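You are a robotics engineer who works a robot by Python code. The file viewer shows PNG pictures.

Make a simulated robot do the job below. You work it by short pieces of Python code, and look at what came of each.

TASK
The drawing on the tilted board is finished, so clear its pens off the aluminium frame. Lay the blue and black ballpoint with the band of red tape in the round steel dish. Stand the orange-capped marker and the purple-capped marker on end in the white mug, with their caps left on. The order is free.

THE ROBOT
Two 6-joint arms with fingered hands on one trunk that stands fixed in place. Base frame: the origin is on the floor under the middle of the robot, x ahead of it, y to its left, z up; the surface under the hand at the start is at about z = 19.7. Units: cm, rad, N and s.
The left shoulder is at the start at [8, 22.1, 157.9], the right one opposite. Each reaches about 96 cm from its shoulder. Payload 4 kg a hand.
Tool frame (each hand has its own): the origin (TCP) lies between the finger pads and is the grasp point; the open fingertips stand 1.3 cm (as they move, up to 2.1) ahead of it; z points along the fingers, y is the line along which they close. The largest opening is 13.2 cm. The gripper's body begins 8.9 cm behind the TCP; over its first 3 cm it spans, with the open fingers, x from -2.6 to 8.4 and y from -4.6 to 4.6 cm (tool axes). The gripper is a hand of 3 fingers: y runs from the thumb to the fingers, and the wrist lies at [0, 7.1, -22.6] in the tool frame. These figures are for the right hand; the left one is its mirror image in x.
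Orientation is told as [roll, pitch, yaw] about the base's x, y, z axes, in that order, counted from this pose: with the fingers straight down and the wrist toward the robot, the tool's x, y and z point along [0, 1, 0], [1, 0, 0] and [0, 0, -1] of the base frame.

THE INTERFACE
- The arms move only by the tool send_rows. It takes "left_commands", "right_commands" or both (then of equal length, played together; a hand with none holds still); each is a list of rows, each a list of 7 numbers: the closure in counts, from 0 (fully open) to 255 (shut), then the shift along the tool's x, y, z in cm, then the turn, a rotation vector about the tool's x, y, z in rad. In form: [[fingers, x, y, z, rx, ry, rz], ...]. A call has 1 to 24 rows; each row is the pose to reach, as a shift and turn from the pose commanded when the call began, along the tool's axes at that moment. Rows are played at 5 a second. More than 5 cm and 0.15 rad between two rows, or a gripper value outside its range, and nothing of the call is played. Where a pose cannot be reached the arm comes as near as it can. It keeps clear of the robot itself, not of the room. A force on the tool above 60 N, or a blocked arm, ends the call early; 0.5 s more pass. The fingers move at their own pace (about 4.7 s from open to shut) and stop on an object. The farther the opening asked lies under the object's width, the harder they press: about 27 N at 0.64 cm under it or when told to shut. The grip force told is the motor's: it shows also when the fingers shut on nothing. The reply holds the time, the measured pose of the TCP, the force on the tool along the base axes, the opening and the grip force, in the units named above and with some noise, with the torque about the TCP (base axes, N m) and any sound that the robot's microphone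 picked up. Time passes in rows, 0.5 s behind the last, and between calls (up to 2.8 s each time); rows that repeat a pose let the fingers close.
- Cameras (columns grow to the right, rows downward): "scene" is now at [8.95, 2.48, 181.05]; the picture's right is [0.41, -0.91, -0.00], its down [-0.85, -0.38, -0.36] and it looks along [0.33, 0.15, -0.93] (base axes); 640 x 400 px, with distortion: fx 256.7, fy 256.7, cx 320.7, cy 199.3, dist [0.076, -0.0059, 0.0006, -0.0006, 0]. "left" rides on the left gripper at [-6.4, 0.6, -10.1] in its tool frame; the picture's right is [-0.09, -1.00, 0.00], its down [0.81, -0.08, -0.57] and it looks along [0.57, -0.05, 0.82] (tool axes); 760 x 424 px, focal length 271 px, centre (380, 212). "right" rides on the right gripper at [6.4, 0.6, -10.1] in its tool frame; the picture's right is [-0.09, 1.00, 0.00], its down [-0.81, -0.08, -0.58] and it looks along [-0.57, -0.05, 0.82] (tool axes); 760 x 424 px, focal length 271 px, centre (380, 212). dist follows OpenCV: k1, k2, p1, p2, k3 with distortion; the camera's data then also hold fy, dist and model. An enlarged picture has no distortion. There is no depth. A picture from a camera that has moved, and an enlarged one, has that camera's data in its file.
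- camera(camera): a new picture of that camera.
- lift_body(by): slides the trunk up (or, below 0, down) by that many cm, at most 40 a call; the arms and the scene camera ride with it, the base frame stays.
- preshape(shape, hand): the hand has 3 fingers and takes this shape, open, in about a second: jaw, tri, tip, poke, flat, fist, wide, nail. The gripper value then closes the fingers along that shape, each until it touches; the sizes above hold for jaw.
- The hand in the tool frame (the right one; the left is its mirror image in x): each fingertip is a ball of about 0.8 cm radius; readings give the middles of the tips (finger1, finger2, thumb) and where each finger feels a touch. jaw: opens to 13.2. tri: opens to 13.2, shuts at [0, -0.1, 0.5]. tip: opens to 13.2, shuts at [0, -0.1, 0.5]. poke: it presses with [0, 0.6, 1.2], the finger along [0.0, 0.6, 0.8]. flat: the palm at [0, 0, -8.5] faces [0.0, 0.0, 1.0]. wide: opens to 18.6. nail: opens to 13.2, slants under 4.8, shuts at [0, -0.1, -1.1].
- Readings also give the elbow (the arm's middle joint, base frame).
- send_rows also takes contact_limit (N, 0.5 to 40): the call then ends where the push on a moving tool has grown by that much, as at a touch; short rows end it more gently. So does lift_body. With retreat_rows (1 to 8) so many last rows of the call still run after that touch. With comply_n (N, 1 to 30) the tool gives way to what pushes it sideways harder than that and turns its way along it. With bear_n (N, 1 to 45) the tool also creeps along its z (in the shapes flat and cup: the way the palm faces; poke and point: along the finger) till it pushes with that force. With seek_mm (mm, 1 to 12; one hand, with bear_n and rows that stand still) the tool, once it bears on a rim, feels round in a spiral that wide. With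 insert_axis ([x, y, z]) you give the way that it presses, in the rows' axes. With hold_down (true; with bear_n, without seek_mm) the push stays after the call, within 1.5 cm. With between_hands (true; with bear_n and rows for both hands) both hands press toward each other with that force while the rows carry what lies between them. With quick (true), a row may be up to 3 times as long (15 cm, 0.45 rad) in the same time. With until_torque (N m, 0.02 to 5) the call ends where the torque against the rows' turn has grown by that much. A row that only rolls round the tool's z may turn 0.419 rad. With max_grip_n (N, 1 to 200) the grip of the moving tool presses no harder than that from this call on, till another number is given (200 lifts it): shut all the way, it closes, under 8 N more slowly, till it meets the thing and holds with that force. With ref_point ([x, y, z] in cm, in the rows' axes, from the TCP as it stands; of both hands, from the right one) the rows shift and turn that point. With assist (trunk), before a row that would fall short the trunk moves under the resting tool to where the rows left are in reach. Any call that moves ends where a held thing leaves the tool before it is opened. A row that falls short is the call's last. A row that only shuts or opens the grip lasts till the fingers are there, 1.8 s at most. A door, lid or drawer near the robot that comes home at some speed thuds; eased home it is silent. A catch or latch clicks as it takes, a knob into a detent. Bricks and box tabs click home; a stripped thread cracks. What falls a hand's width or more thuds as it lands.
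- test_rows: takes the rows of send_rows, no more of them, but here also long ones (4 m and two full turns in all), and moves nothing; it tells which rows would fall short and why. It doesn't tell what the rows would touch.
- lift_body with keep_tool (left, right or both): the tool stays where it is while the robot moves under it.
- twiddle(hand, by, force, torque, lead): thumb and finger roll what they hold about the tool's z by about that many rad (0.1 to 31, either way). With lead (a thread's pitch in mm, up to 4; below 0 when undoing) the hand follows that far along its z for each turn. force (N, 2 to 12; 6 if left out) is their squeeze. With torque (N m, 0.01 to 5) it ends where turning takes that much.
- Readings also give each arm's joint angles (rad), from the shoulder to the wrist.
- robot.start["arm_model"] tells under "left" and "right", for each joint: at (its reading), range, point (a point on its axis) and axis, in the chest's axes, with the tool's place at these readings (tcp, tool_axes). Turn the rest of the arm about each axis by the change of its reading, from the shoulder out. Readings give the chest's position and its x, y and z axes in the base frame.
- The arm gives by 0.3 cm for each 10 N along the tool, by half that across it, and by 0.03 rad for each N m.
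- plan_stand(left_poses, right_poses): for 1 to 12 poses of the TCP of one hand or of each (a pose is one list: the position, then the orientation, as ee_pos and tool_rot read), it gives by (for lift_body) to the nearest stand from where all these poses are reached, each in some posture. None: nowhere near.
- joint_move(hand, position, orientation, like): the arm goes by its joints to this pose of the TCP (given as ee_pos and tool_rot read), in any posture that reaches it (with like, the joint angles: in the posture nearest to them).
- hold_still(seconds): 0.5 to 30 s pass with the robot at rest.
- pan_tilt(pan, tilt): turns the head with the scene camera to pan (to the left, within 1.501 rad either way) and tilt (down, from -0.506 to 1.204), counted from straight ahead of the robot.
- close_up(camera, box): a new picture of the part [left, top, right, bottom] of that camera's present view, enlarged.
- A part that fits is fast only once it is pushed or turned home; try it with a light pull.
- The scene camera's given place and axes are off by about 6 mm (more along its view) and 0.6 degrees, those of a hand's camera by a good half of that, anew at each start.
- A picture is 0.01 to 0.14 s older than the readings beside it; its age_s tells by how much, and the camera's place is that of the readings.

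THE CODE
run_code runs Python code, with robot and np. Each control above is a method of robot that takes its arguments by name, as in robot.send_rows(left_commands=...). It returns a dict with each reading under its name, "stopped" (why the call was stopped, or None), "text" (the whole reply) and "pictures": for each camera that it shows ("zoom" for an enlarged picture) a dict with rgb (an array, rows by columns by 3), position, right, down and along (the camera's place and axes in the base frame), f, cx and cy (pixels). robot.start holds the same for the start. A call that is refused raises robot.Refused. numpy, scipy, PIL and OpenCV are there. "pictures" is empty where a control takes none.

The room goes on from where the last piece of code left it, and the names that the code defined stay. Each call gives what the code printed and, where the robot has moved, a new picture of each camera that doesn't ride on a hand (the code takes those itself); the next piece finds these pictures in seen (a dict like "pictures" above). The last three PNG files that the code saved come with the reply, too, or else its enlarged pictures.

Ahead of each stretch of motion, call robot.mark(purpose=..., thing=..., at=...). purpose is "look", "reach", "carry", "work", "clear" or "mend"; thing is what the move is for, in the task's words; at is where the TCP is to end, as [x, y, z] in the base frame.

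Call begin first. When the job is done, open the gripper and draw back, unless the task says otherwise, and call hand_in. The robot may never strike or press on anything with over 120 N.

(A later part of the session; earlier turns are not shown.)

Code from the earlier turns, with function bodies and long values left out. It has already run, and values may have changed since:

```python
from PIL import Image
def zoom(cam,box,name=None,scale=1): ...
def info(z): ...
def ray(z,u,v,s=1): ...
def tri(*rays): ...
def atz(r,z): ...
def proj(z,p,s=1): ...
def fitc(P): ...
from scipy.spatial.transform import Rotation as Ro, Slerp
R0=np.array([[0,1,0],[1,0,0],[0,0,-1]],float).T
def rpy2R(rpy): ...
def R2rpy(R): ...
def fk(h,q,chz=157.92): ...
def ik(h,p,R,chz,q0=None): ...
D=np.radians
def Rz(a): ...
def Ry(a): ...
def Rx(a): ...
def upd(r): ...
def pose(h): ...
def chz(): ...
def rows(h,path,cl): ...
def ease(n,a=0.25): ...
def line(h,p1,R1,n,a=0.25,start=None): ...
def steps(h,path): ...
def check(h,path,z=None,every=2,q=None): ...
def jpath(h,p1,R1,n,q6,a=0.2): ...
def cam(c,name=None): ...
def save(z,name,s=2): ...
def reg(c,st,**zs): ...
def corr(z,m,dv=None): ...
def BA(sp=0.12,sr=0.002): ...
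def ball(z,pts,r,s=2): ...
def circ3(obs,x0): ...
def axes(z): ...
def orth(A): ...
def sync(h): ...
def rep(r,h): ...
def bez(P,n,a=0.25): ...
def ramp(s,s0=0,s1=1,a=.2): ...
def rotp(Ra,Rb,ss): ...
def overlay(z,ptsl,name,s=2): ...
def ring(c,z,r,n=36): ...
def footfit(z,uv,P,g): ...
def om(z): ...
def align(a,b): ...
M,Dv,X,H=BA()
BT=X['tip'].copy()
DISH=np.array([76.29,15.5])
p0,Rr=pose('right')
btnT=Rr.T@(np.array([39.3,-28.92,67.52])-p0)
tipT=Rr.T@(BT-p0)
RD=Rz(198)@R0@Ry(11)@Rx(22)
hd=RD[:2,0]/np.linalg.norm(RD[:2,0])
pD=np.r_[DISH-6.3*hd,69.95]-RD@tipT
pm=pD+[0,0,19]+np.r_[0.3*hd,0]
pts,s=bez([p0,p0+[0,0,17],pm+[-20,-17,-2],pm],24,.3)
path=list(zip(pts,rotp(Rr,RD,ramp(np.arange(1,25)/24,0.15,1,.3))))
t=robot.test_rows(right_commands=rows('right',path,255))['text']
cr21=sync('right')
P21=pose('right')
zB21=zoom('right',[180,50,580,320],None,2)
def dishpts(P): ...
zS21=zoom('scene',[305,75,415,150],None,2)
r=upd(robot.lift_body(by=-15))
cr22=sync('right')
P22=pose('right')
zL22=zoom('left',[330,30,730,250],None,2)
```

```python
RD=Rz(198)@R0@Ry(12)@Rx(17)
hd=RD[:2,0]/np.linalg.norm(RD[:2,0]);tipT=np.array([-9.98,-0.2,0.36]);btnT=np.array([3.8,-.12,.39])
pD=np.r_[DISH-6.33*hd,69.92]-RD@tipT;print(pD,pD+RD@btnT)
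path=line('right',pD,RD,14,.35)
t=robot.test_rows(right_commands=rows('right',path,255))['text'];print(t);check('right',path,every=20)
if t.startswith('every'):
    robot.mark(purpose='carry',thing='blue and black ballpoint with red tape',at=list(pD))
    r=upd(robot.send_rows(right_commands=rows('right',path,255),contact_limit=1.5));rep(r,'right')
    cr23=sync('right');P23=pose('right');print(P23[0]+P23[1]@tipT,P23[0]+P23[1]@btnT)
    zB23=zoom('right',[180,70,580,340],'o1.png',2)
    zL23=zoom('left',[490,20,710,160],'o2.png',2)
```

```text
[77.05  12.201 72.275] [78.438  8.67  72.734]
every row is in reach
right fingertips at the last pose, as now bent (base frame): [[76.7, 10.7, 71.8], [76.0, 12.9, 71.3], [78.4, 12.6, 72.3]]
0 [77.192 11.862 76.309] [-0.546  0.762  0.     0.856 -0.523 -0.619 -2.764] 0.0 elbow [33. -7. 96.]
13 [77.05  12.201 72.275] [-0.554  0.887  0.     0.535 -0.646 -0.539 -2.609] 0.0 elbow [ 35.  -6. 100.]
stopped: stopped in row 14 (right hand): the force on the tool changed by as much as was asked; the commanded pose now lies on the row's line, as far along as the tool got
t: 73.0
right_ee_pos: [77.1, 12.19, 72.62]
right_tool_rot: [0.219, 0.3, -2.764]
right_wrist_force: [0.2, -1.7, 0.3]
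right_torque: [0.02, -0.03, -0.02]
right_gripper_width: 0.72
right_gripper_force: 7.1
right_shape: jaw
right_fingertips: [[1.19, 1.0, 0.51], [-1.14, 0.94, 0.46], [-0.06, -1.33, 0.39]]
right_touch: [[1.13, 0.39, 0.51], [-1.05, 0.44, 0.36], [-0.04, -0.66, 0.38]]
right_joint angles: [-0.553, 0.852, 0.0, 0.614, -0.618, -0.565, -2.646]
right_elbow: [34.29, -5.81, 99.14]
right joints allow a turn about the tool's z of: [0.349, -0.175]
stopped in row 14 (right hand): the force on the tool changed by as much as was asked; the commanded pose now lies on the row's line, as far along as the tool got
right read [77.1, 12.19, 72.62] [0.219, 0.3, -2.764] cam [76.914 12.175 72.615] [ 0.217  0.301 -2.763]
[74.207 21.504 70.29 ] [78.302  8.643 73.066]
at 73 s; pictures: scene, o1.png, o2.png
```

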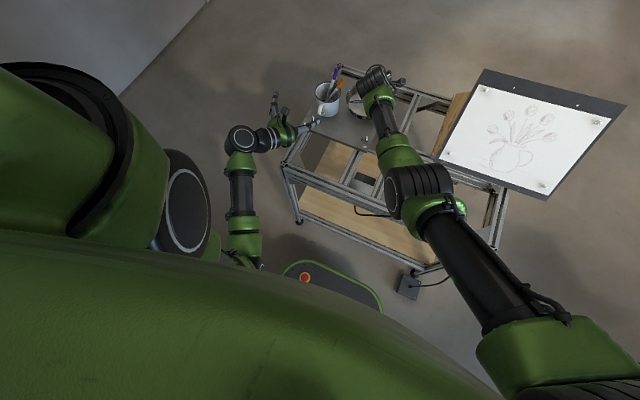

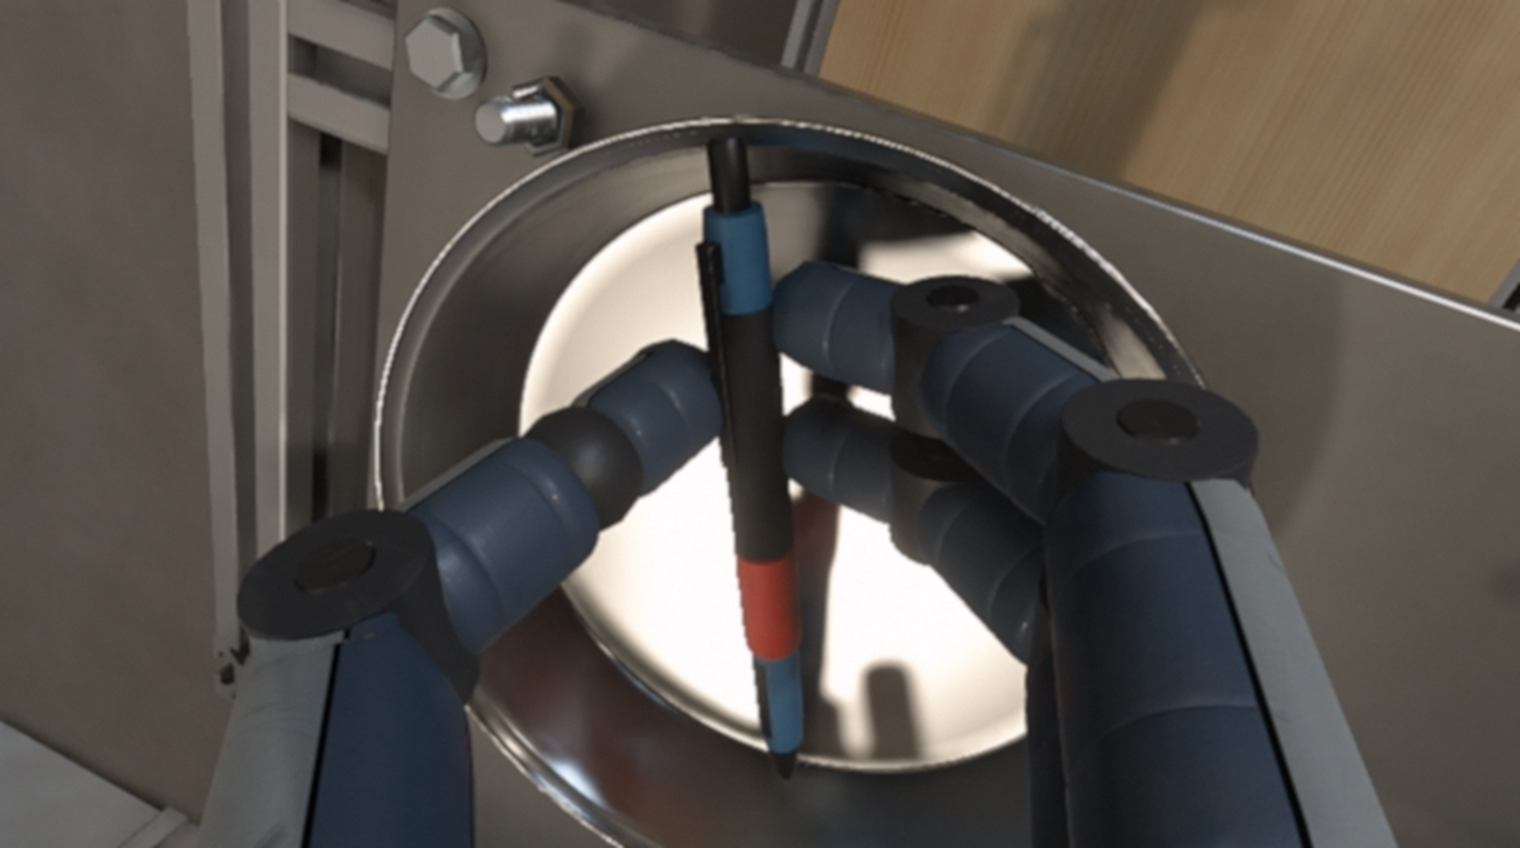

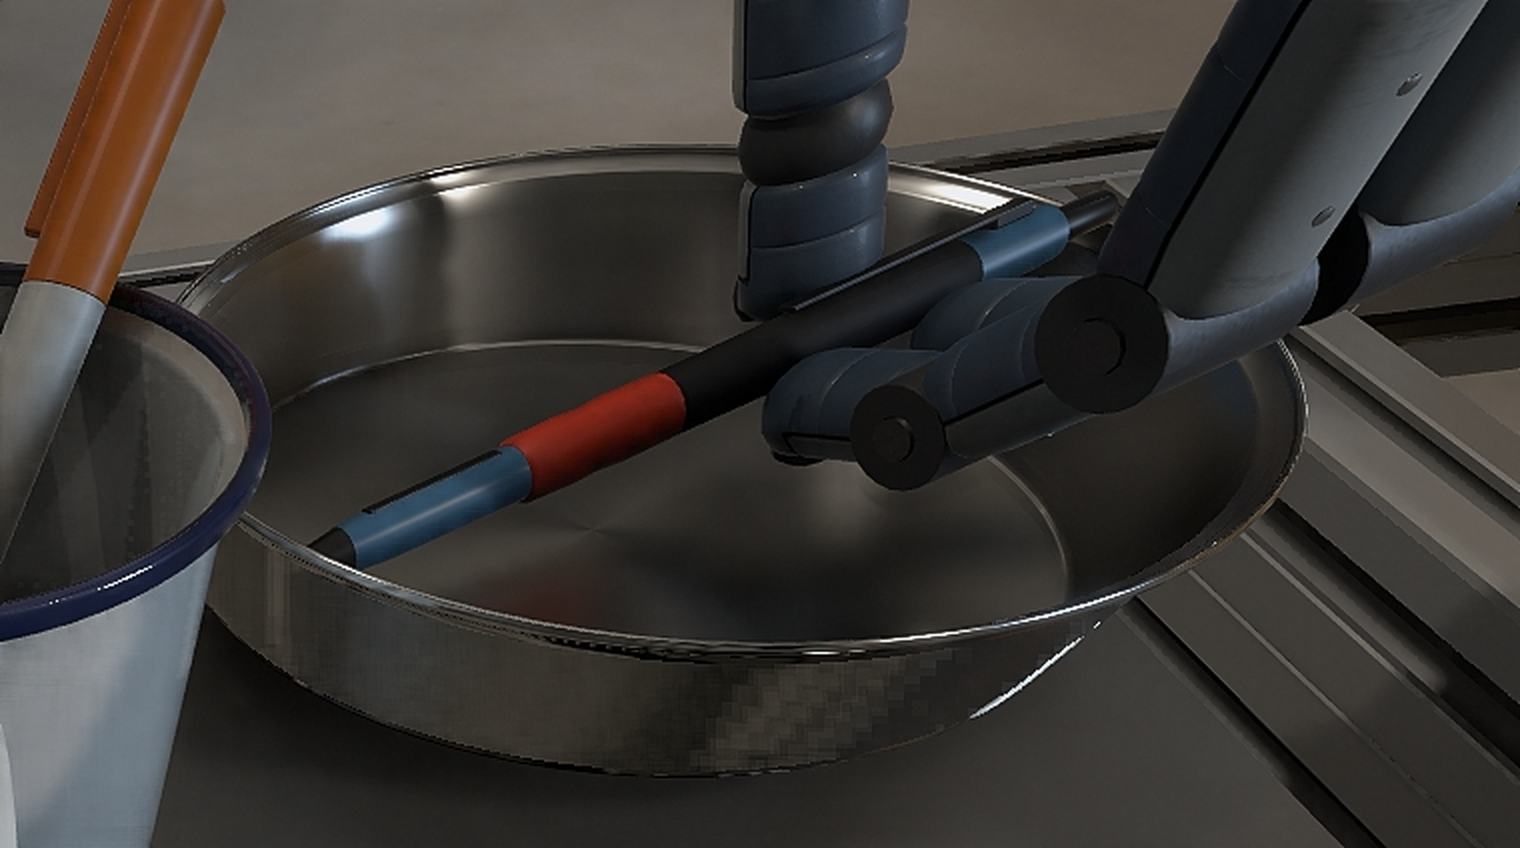

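```python
p0,Rr=pose('right');tp=p0+Rr@tipT
ax=np.cross([0,0,1],np.r_[hd,0])
path=[]
for a in (0.6,1.2,1.2):
    R=Ro.from_rotvec(ax*D(a)).as_matrix()@Rr;path.append((tp-R@tipT+np.r_[0.03*hd,0],R))
print(path[-1][0]+path[-1][1]@btnT)
robot.mark(purpose='carry',thing='blue and black ballpoint with red tape',at=list(path[-1][0]))
r=upd(robot.send_rows(right_commands=rows('right',path,[255,255,208])));rep(r,'right')
sync('right')
zB24=zoom('right',[180,70,580,340],'o1.png',2)
zL24=zoom('left',[490,20,710,160],'o2.png',2)
```

```text
[78.329  8.562 72.783]
stopped: None
t: 74.4
right_ee_pos: [77.15, 12.11, 72.33]
right_tool_rot: [0.2, 0.298, -2.77]
right_wrist_force: [-0.3, -0.6, 0.0]
right_torque: [-0.04, 0.02, -0.01]
right_gripper_width: 2.5
right_gripper_force: 0.1
right_shape: jaw
right_fingertips: [[1.23, 1.87, 0.46], [-1.21, 1.93, 0.52], [0.06, -2.17, 0.4]]
right_joint angles: [-0.546, 0.852, 0.0, 0.613, -0.592, -0.557, -2.655]
right_elbow: [34.14, -6.1, 98.97]
right joints allow a turn about the tool's z of: [0.349, -0.175]
right read [77.15, 12.11, 72.33] [0.2, 0.298, -2.77] cam [77.119 12.169 72.457] [ 0.199  0.297 -2.769]
at 74 s; pictures: scene, o1.png, o2.png
```

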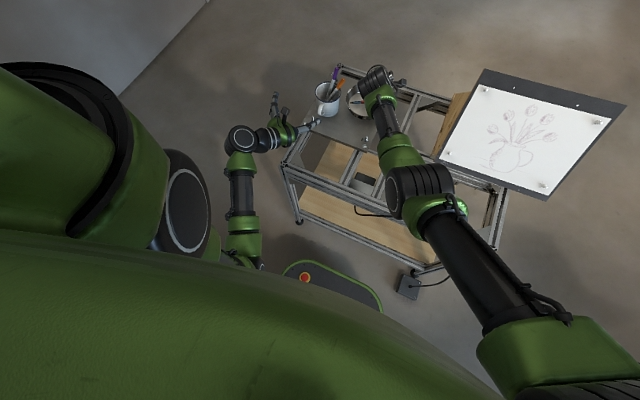

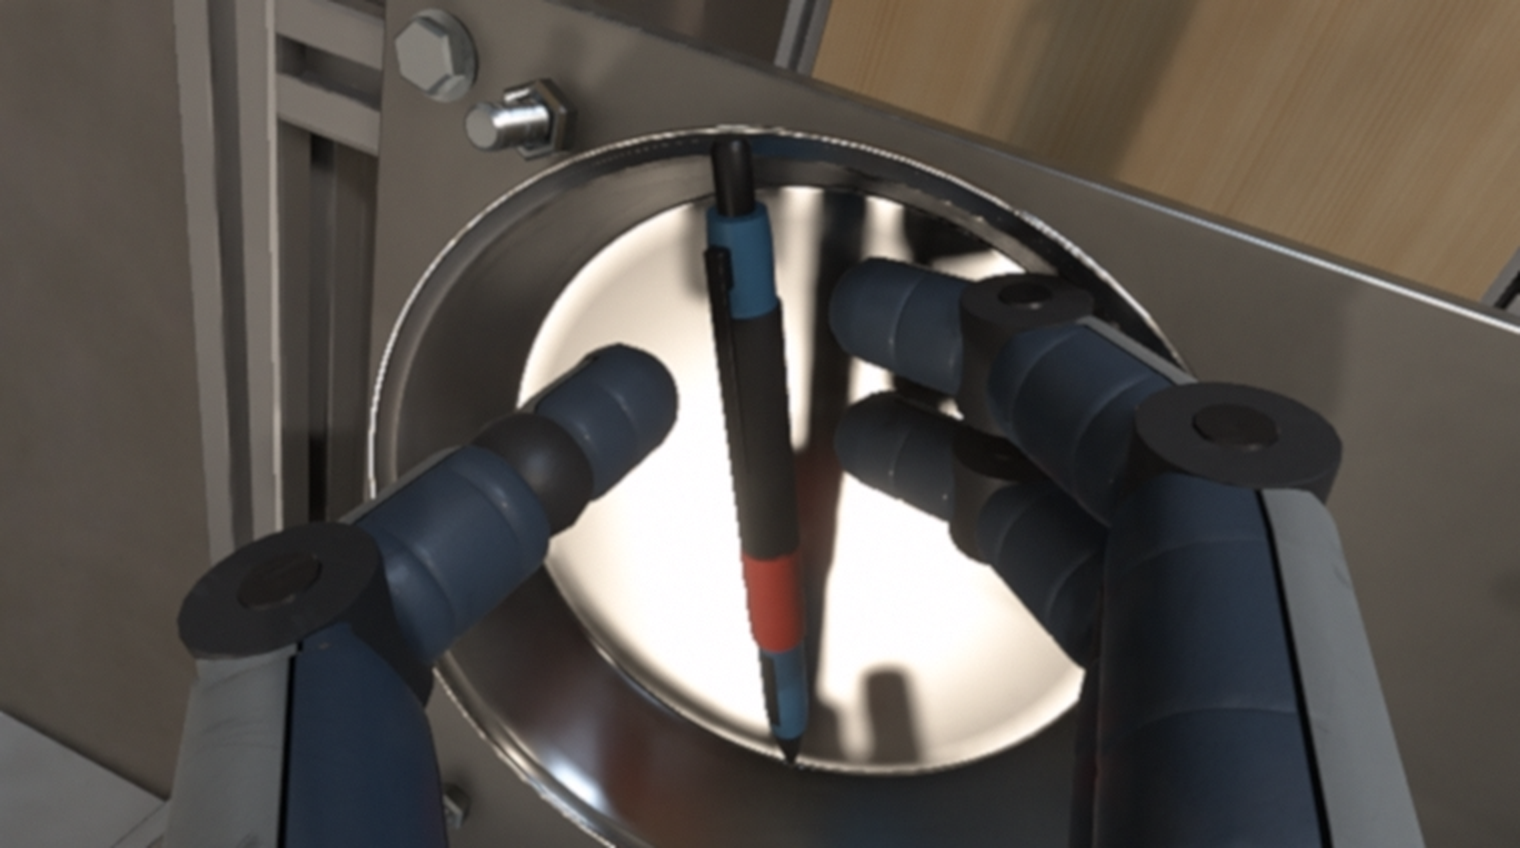

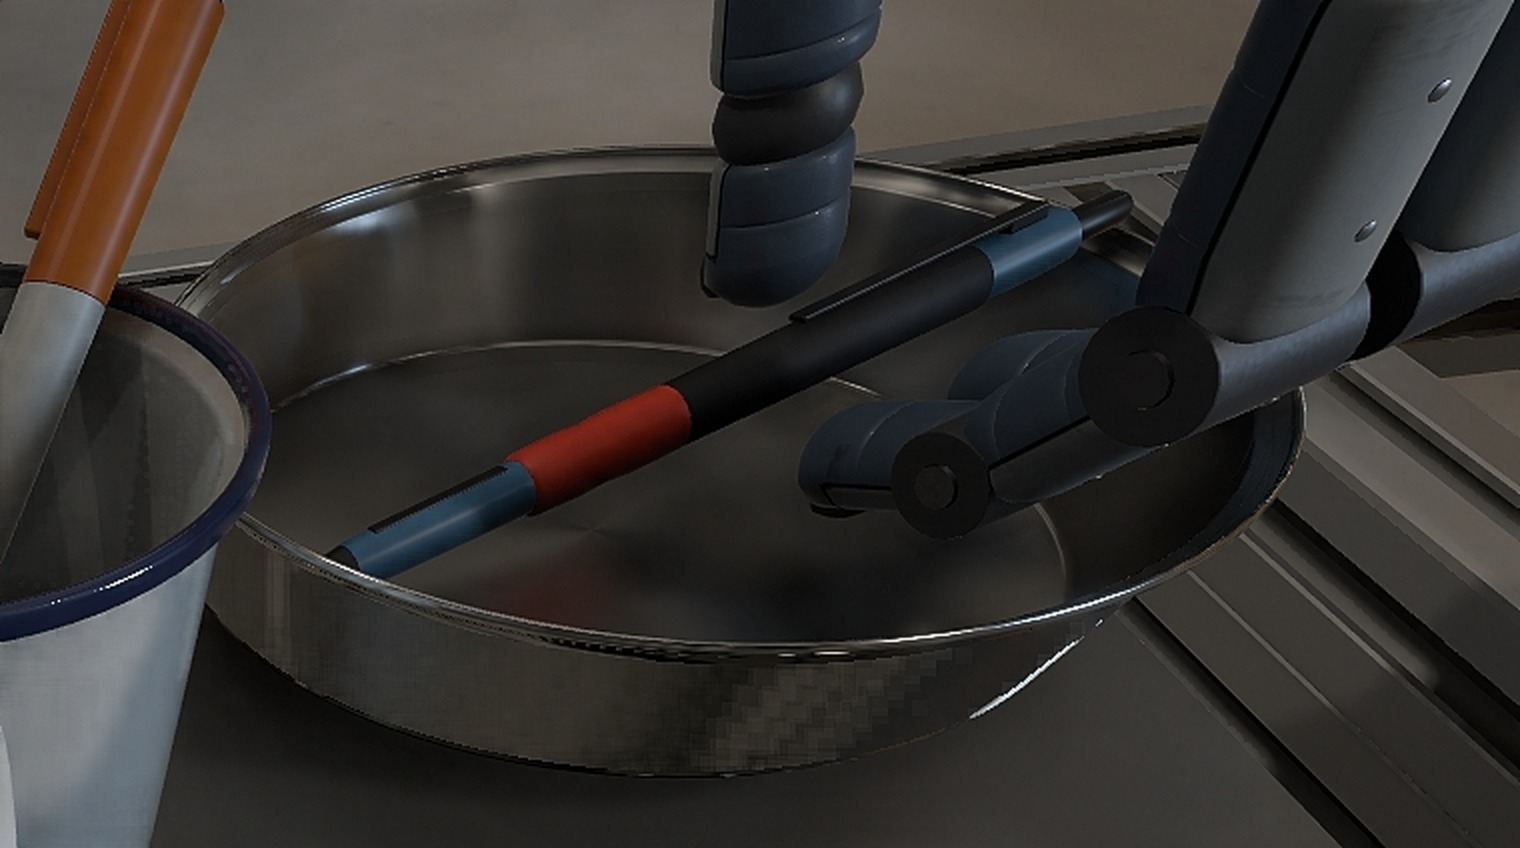

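```python
zr=corr(zB24,M['right']);zl=corr(zL24,M['left'])
for n,a,b in(('btn',(731,143),(1128,203)),('mid',(771,552),(680,406)),('cone',(788,729),(352,564))):
    p,e=tri(ray(zr,*a,2),ray(zl,*b,2));print(n,p,e,np.linalg.norm(p[:2]-DISH))
p0,Rr=pose('right');pk=np.array([66,5.5,87.0])
pts,s=bez([p0,p0+[-1,-0.3,7],pk+[6,3.5,-2],pk],22,.2)
path=[(p,Rr) for p in pts];cl=np.r_[[208]*5,np.linspace(196,0,17)]
t=robot.test_rows(right_commands=rows('right',path,cl))['text'];print(t);print(pts[:8])
if t.startswith('every'):
    robot.mark(purpose='clear',thing='blue and black ballpoint with red tape',at=list(pk))
    r=upd(robot.send_rows(right_commands=rows('right',path,cl)));rep(r,'right')
    zL25=zoom('left',[370,0,720,215],'o2.png',2)
    zS25=zoom('scene',[300,55,400,130],'o1.png',2)
    cam('right','right.png')
```

```text
btn [78.345  8.572 73.083] [0.03, 0.03] 7.2264829623689915
mid [76.328 15.038 71.789] [0.03, 0.03] 0.46404205996273556
cone [74.9   19.958 70.525] [0.04, 0.04] 4.669415117480341
right hand would fall short: row 18, 19, 20, 21, 22 (row 18: joint 6 at its end (1 is at the shoulder); short by 1.2 cm and 0.017 rad; another posture of the arm reaches the last pose; with assist the robot looks for a place from which the rows are in reach)
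right fingertips at the last pose, as now bent (base frame): [[64.8, 3.6, 86.2], [64.1, 5.8, 85.7], [68.0, 6.1, 87.2]]
[[77.1   12.163 72.588]
 [77.038 12.142 72.982]
 [76.919 12.094 73.635]
 [76.72  12.001 74.541]
 [76.421 11.845 75.641]
 [76.059 11.642 76.736]
 [75.637 11.394 77.8  ]
 [75.158 11.105 78.829]]
at 74 s; pictures: scene
```

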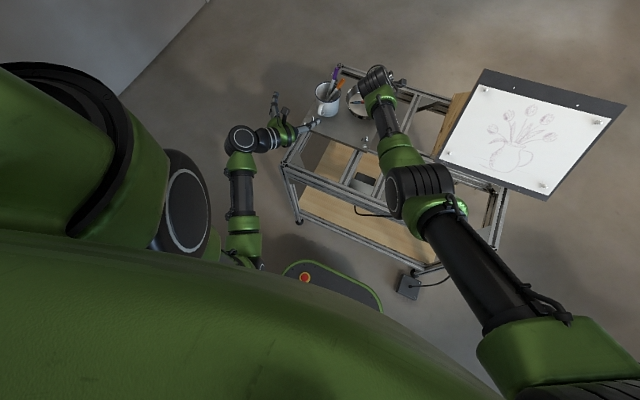

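```python
path=list(zip(pts,rotp(Rr,Rz(-14)@Rr,ramp(np.arange(1,23)/22,0.2,1,.3))))
t=robot.test_rows(right_commands=rows('right',path,cl))['text'];print(t)
if t.startswith('every'):
    robot.mark(purpose='clear',thing='blue and black ballpoint with red tape',at=list(pk))
    r=upd(robot.send_rows(right_commands=rows('right',path,cl)));rep(r,'right')
    zL25=zoom('left',[370,0,720,215],'o2.png',2)
    zS25=zoom('scene',[300,55,400,130],'o1.png',2)
    cam('right','right.png')
```

```text
every row is in reach
right fingertips at the last pose, as now bent (base frame): [[64.4, 3.9, 86.2], [64.2, 6.3, 85.7], [68.1, 5.6, 87.2]]
stopped: None
t: 79.2
right_ee_pos: [66.08, 5.26, 87.0]
right_tool_rot: [0.196, 0.298, -3.017]
right_wrist_force: [-0.5, 0.5, -0.1]
right_torque: [-0.02, 0.02, 0.03]
right_gripper_width: 13.18
right_gripper_force: 0.2
right_shape: jaw
right_fingertips: [[1.27, 7.34, 0.49], [-1.16, 7.45, 0.55], [-0.02, -7.49, 0.41]]
right_joint angles: [-0.597, 0.543, 0.0, 1.602, -0.562, -1.288, -2.806]
right_elbow: [26.51, -9.51, 90.72]
right joints allow a turn about the tool's z of: [1.396, -0.175]
at 79 s; pictures: scene, o2.png, o1.png, right.png
```

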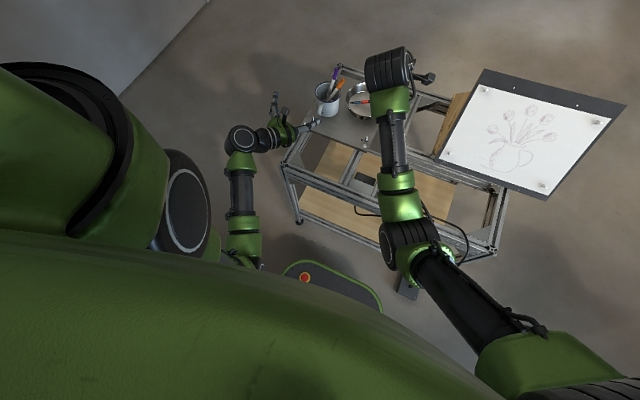

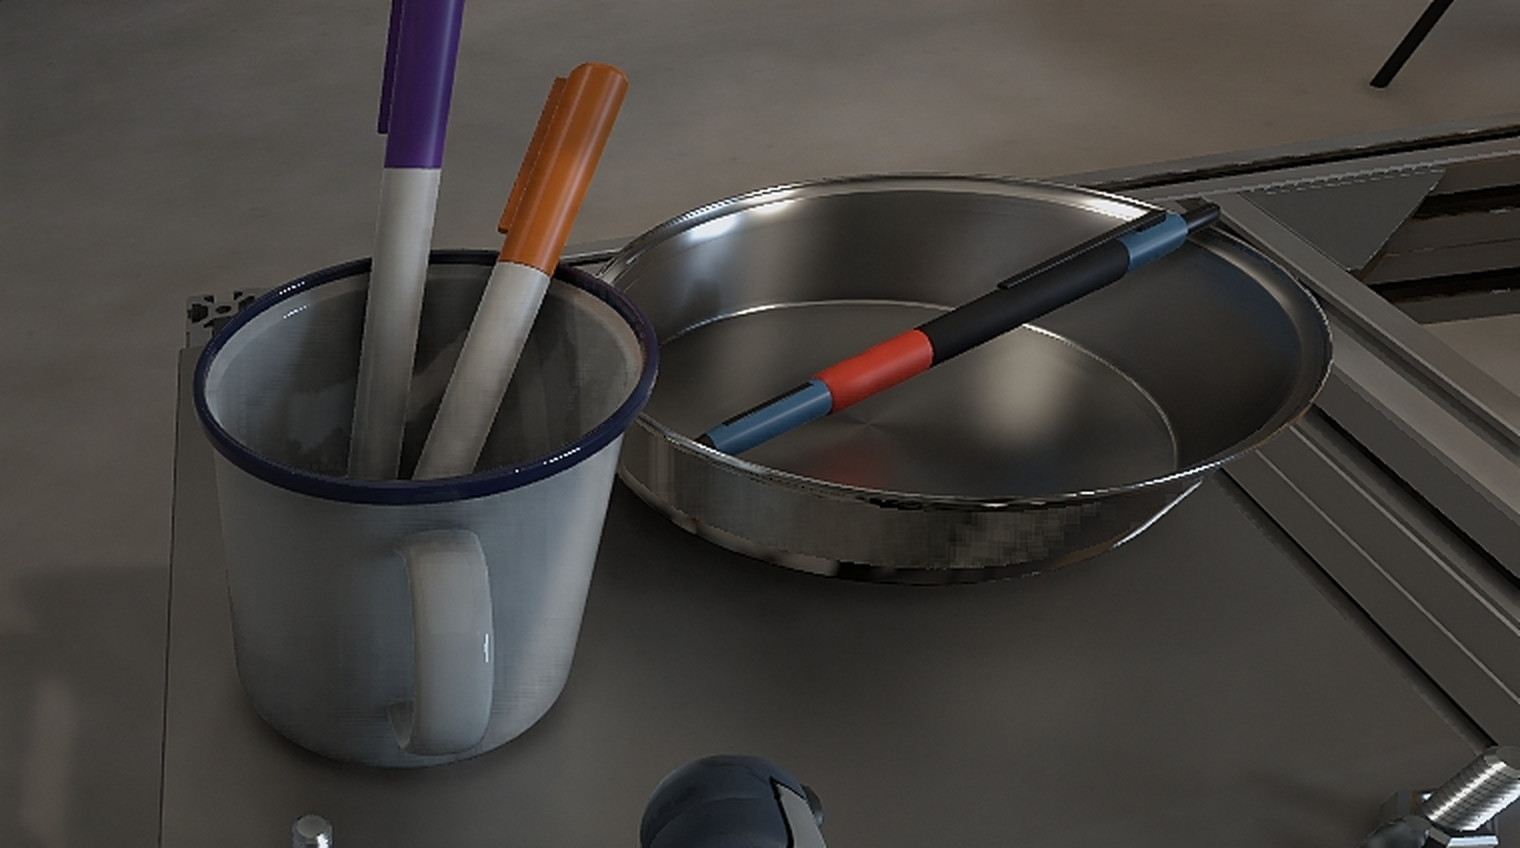

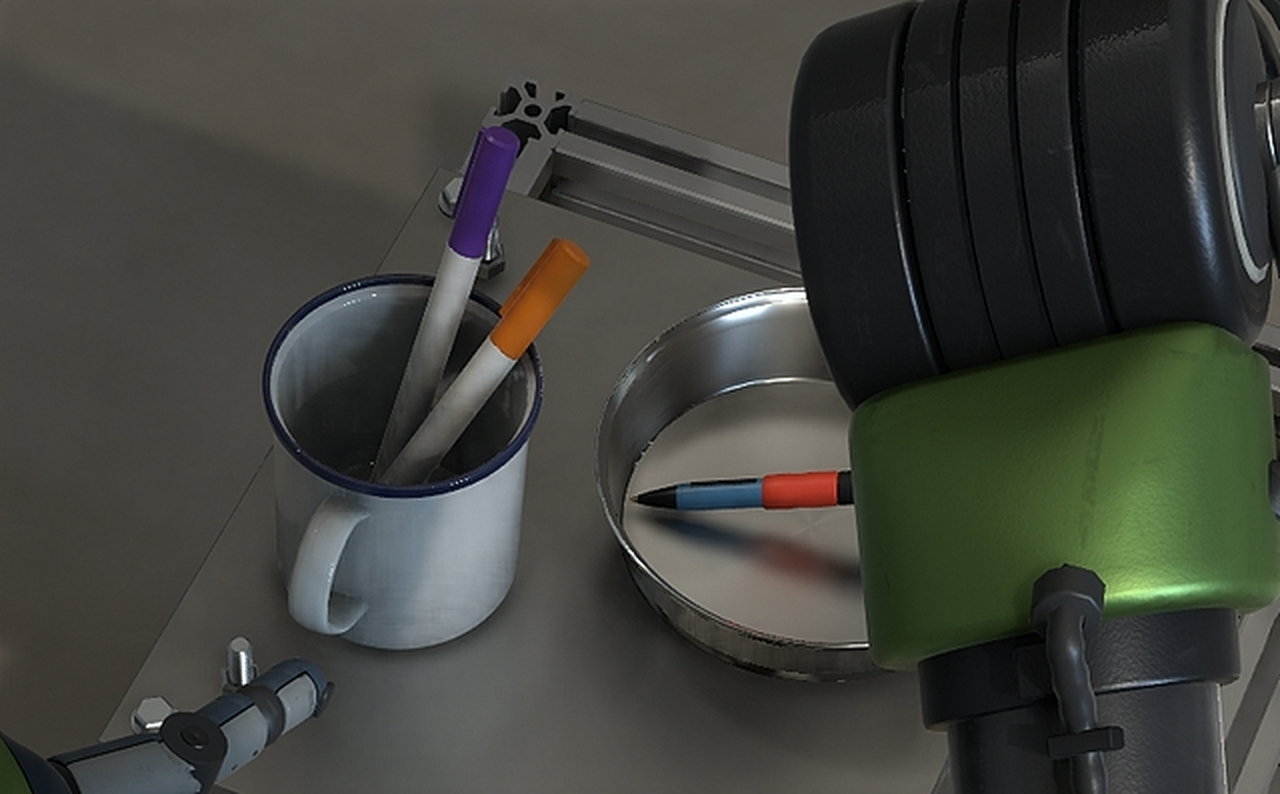

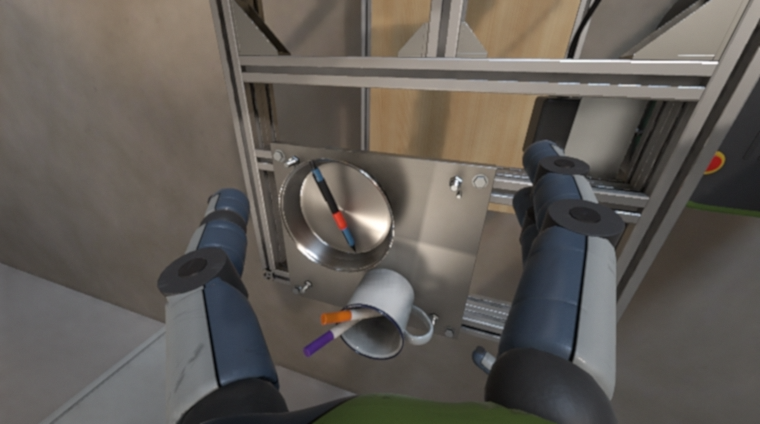

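Request:
hand_in()

```text
Handed in.
```

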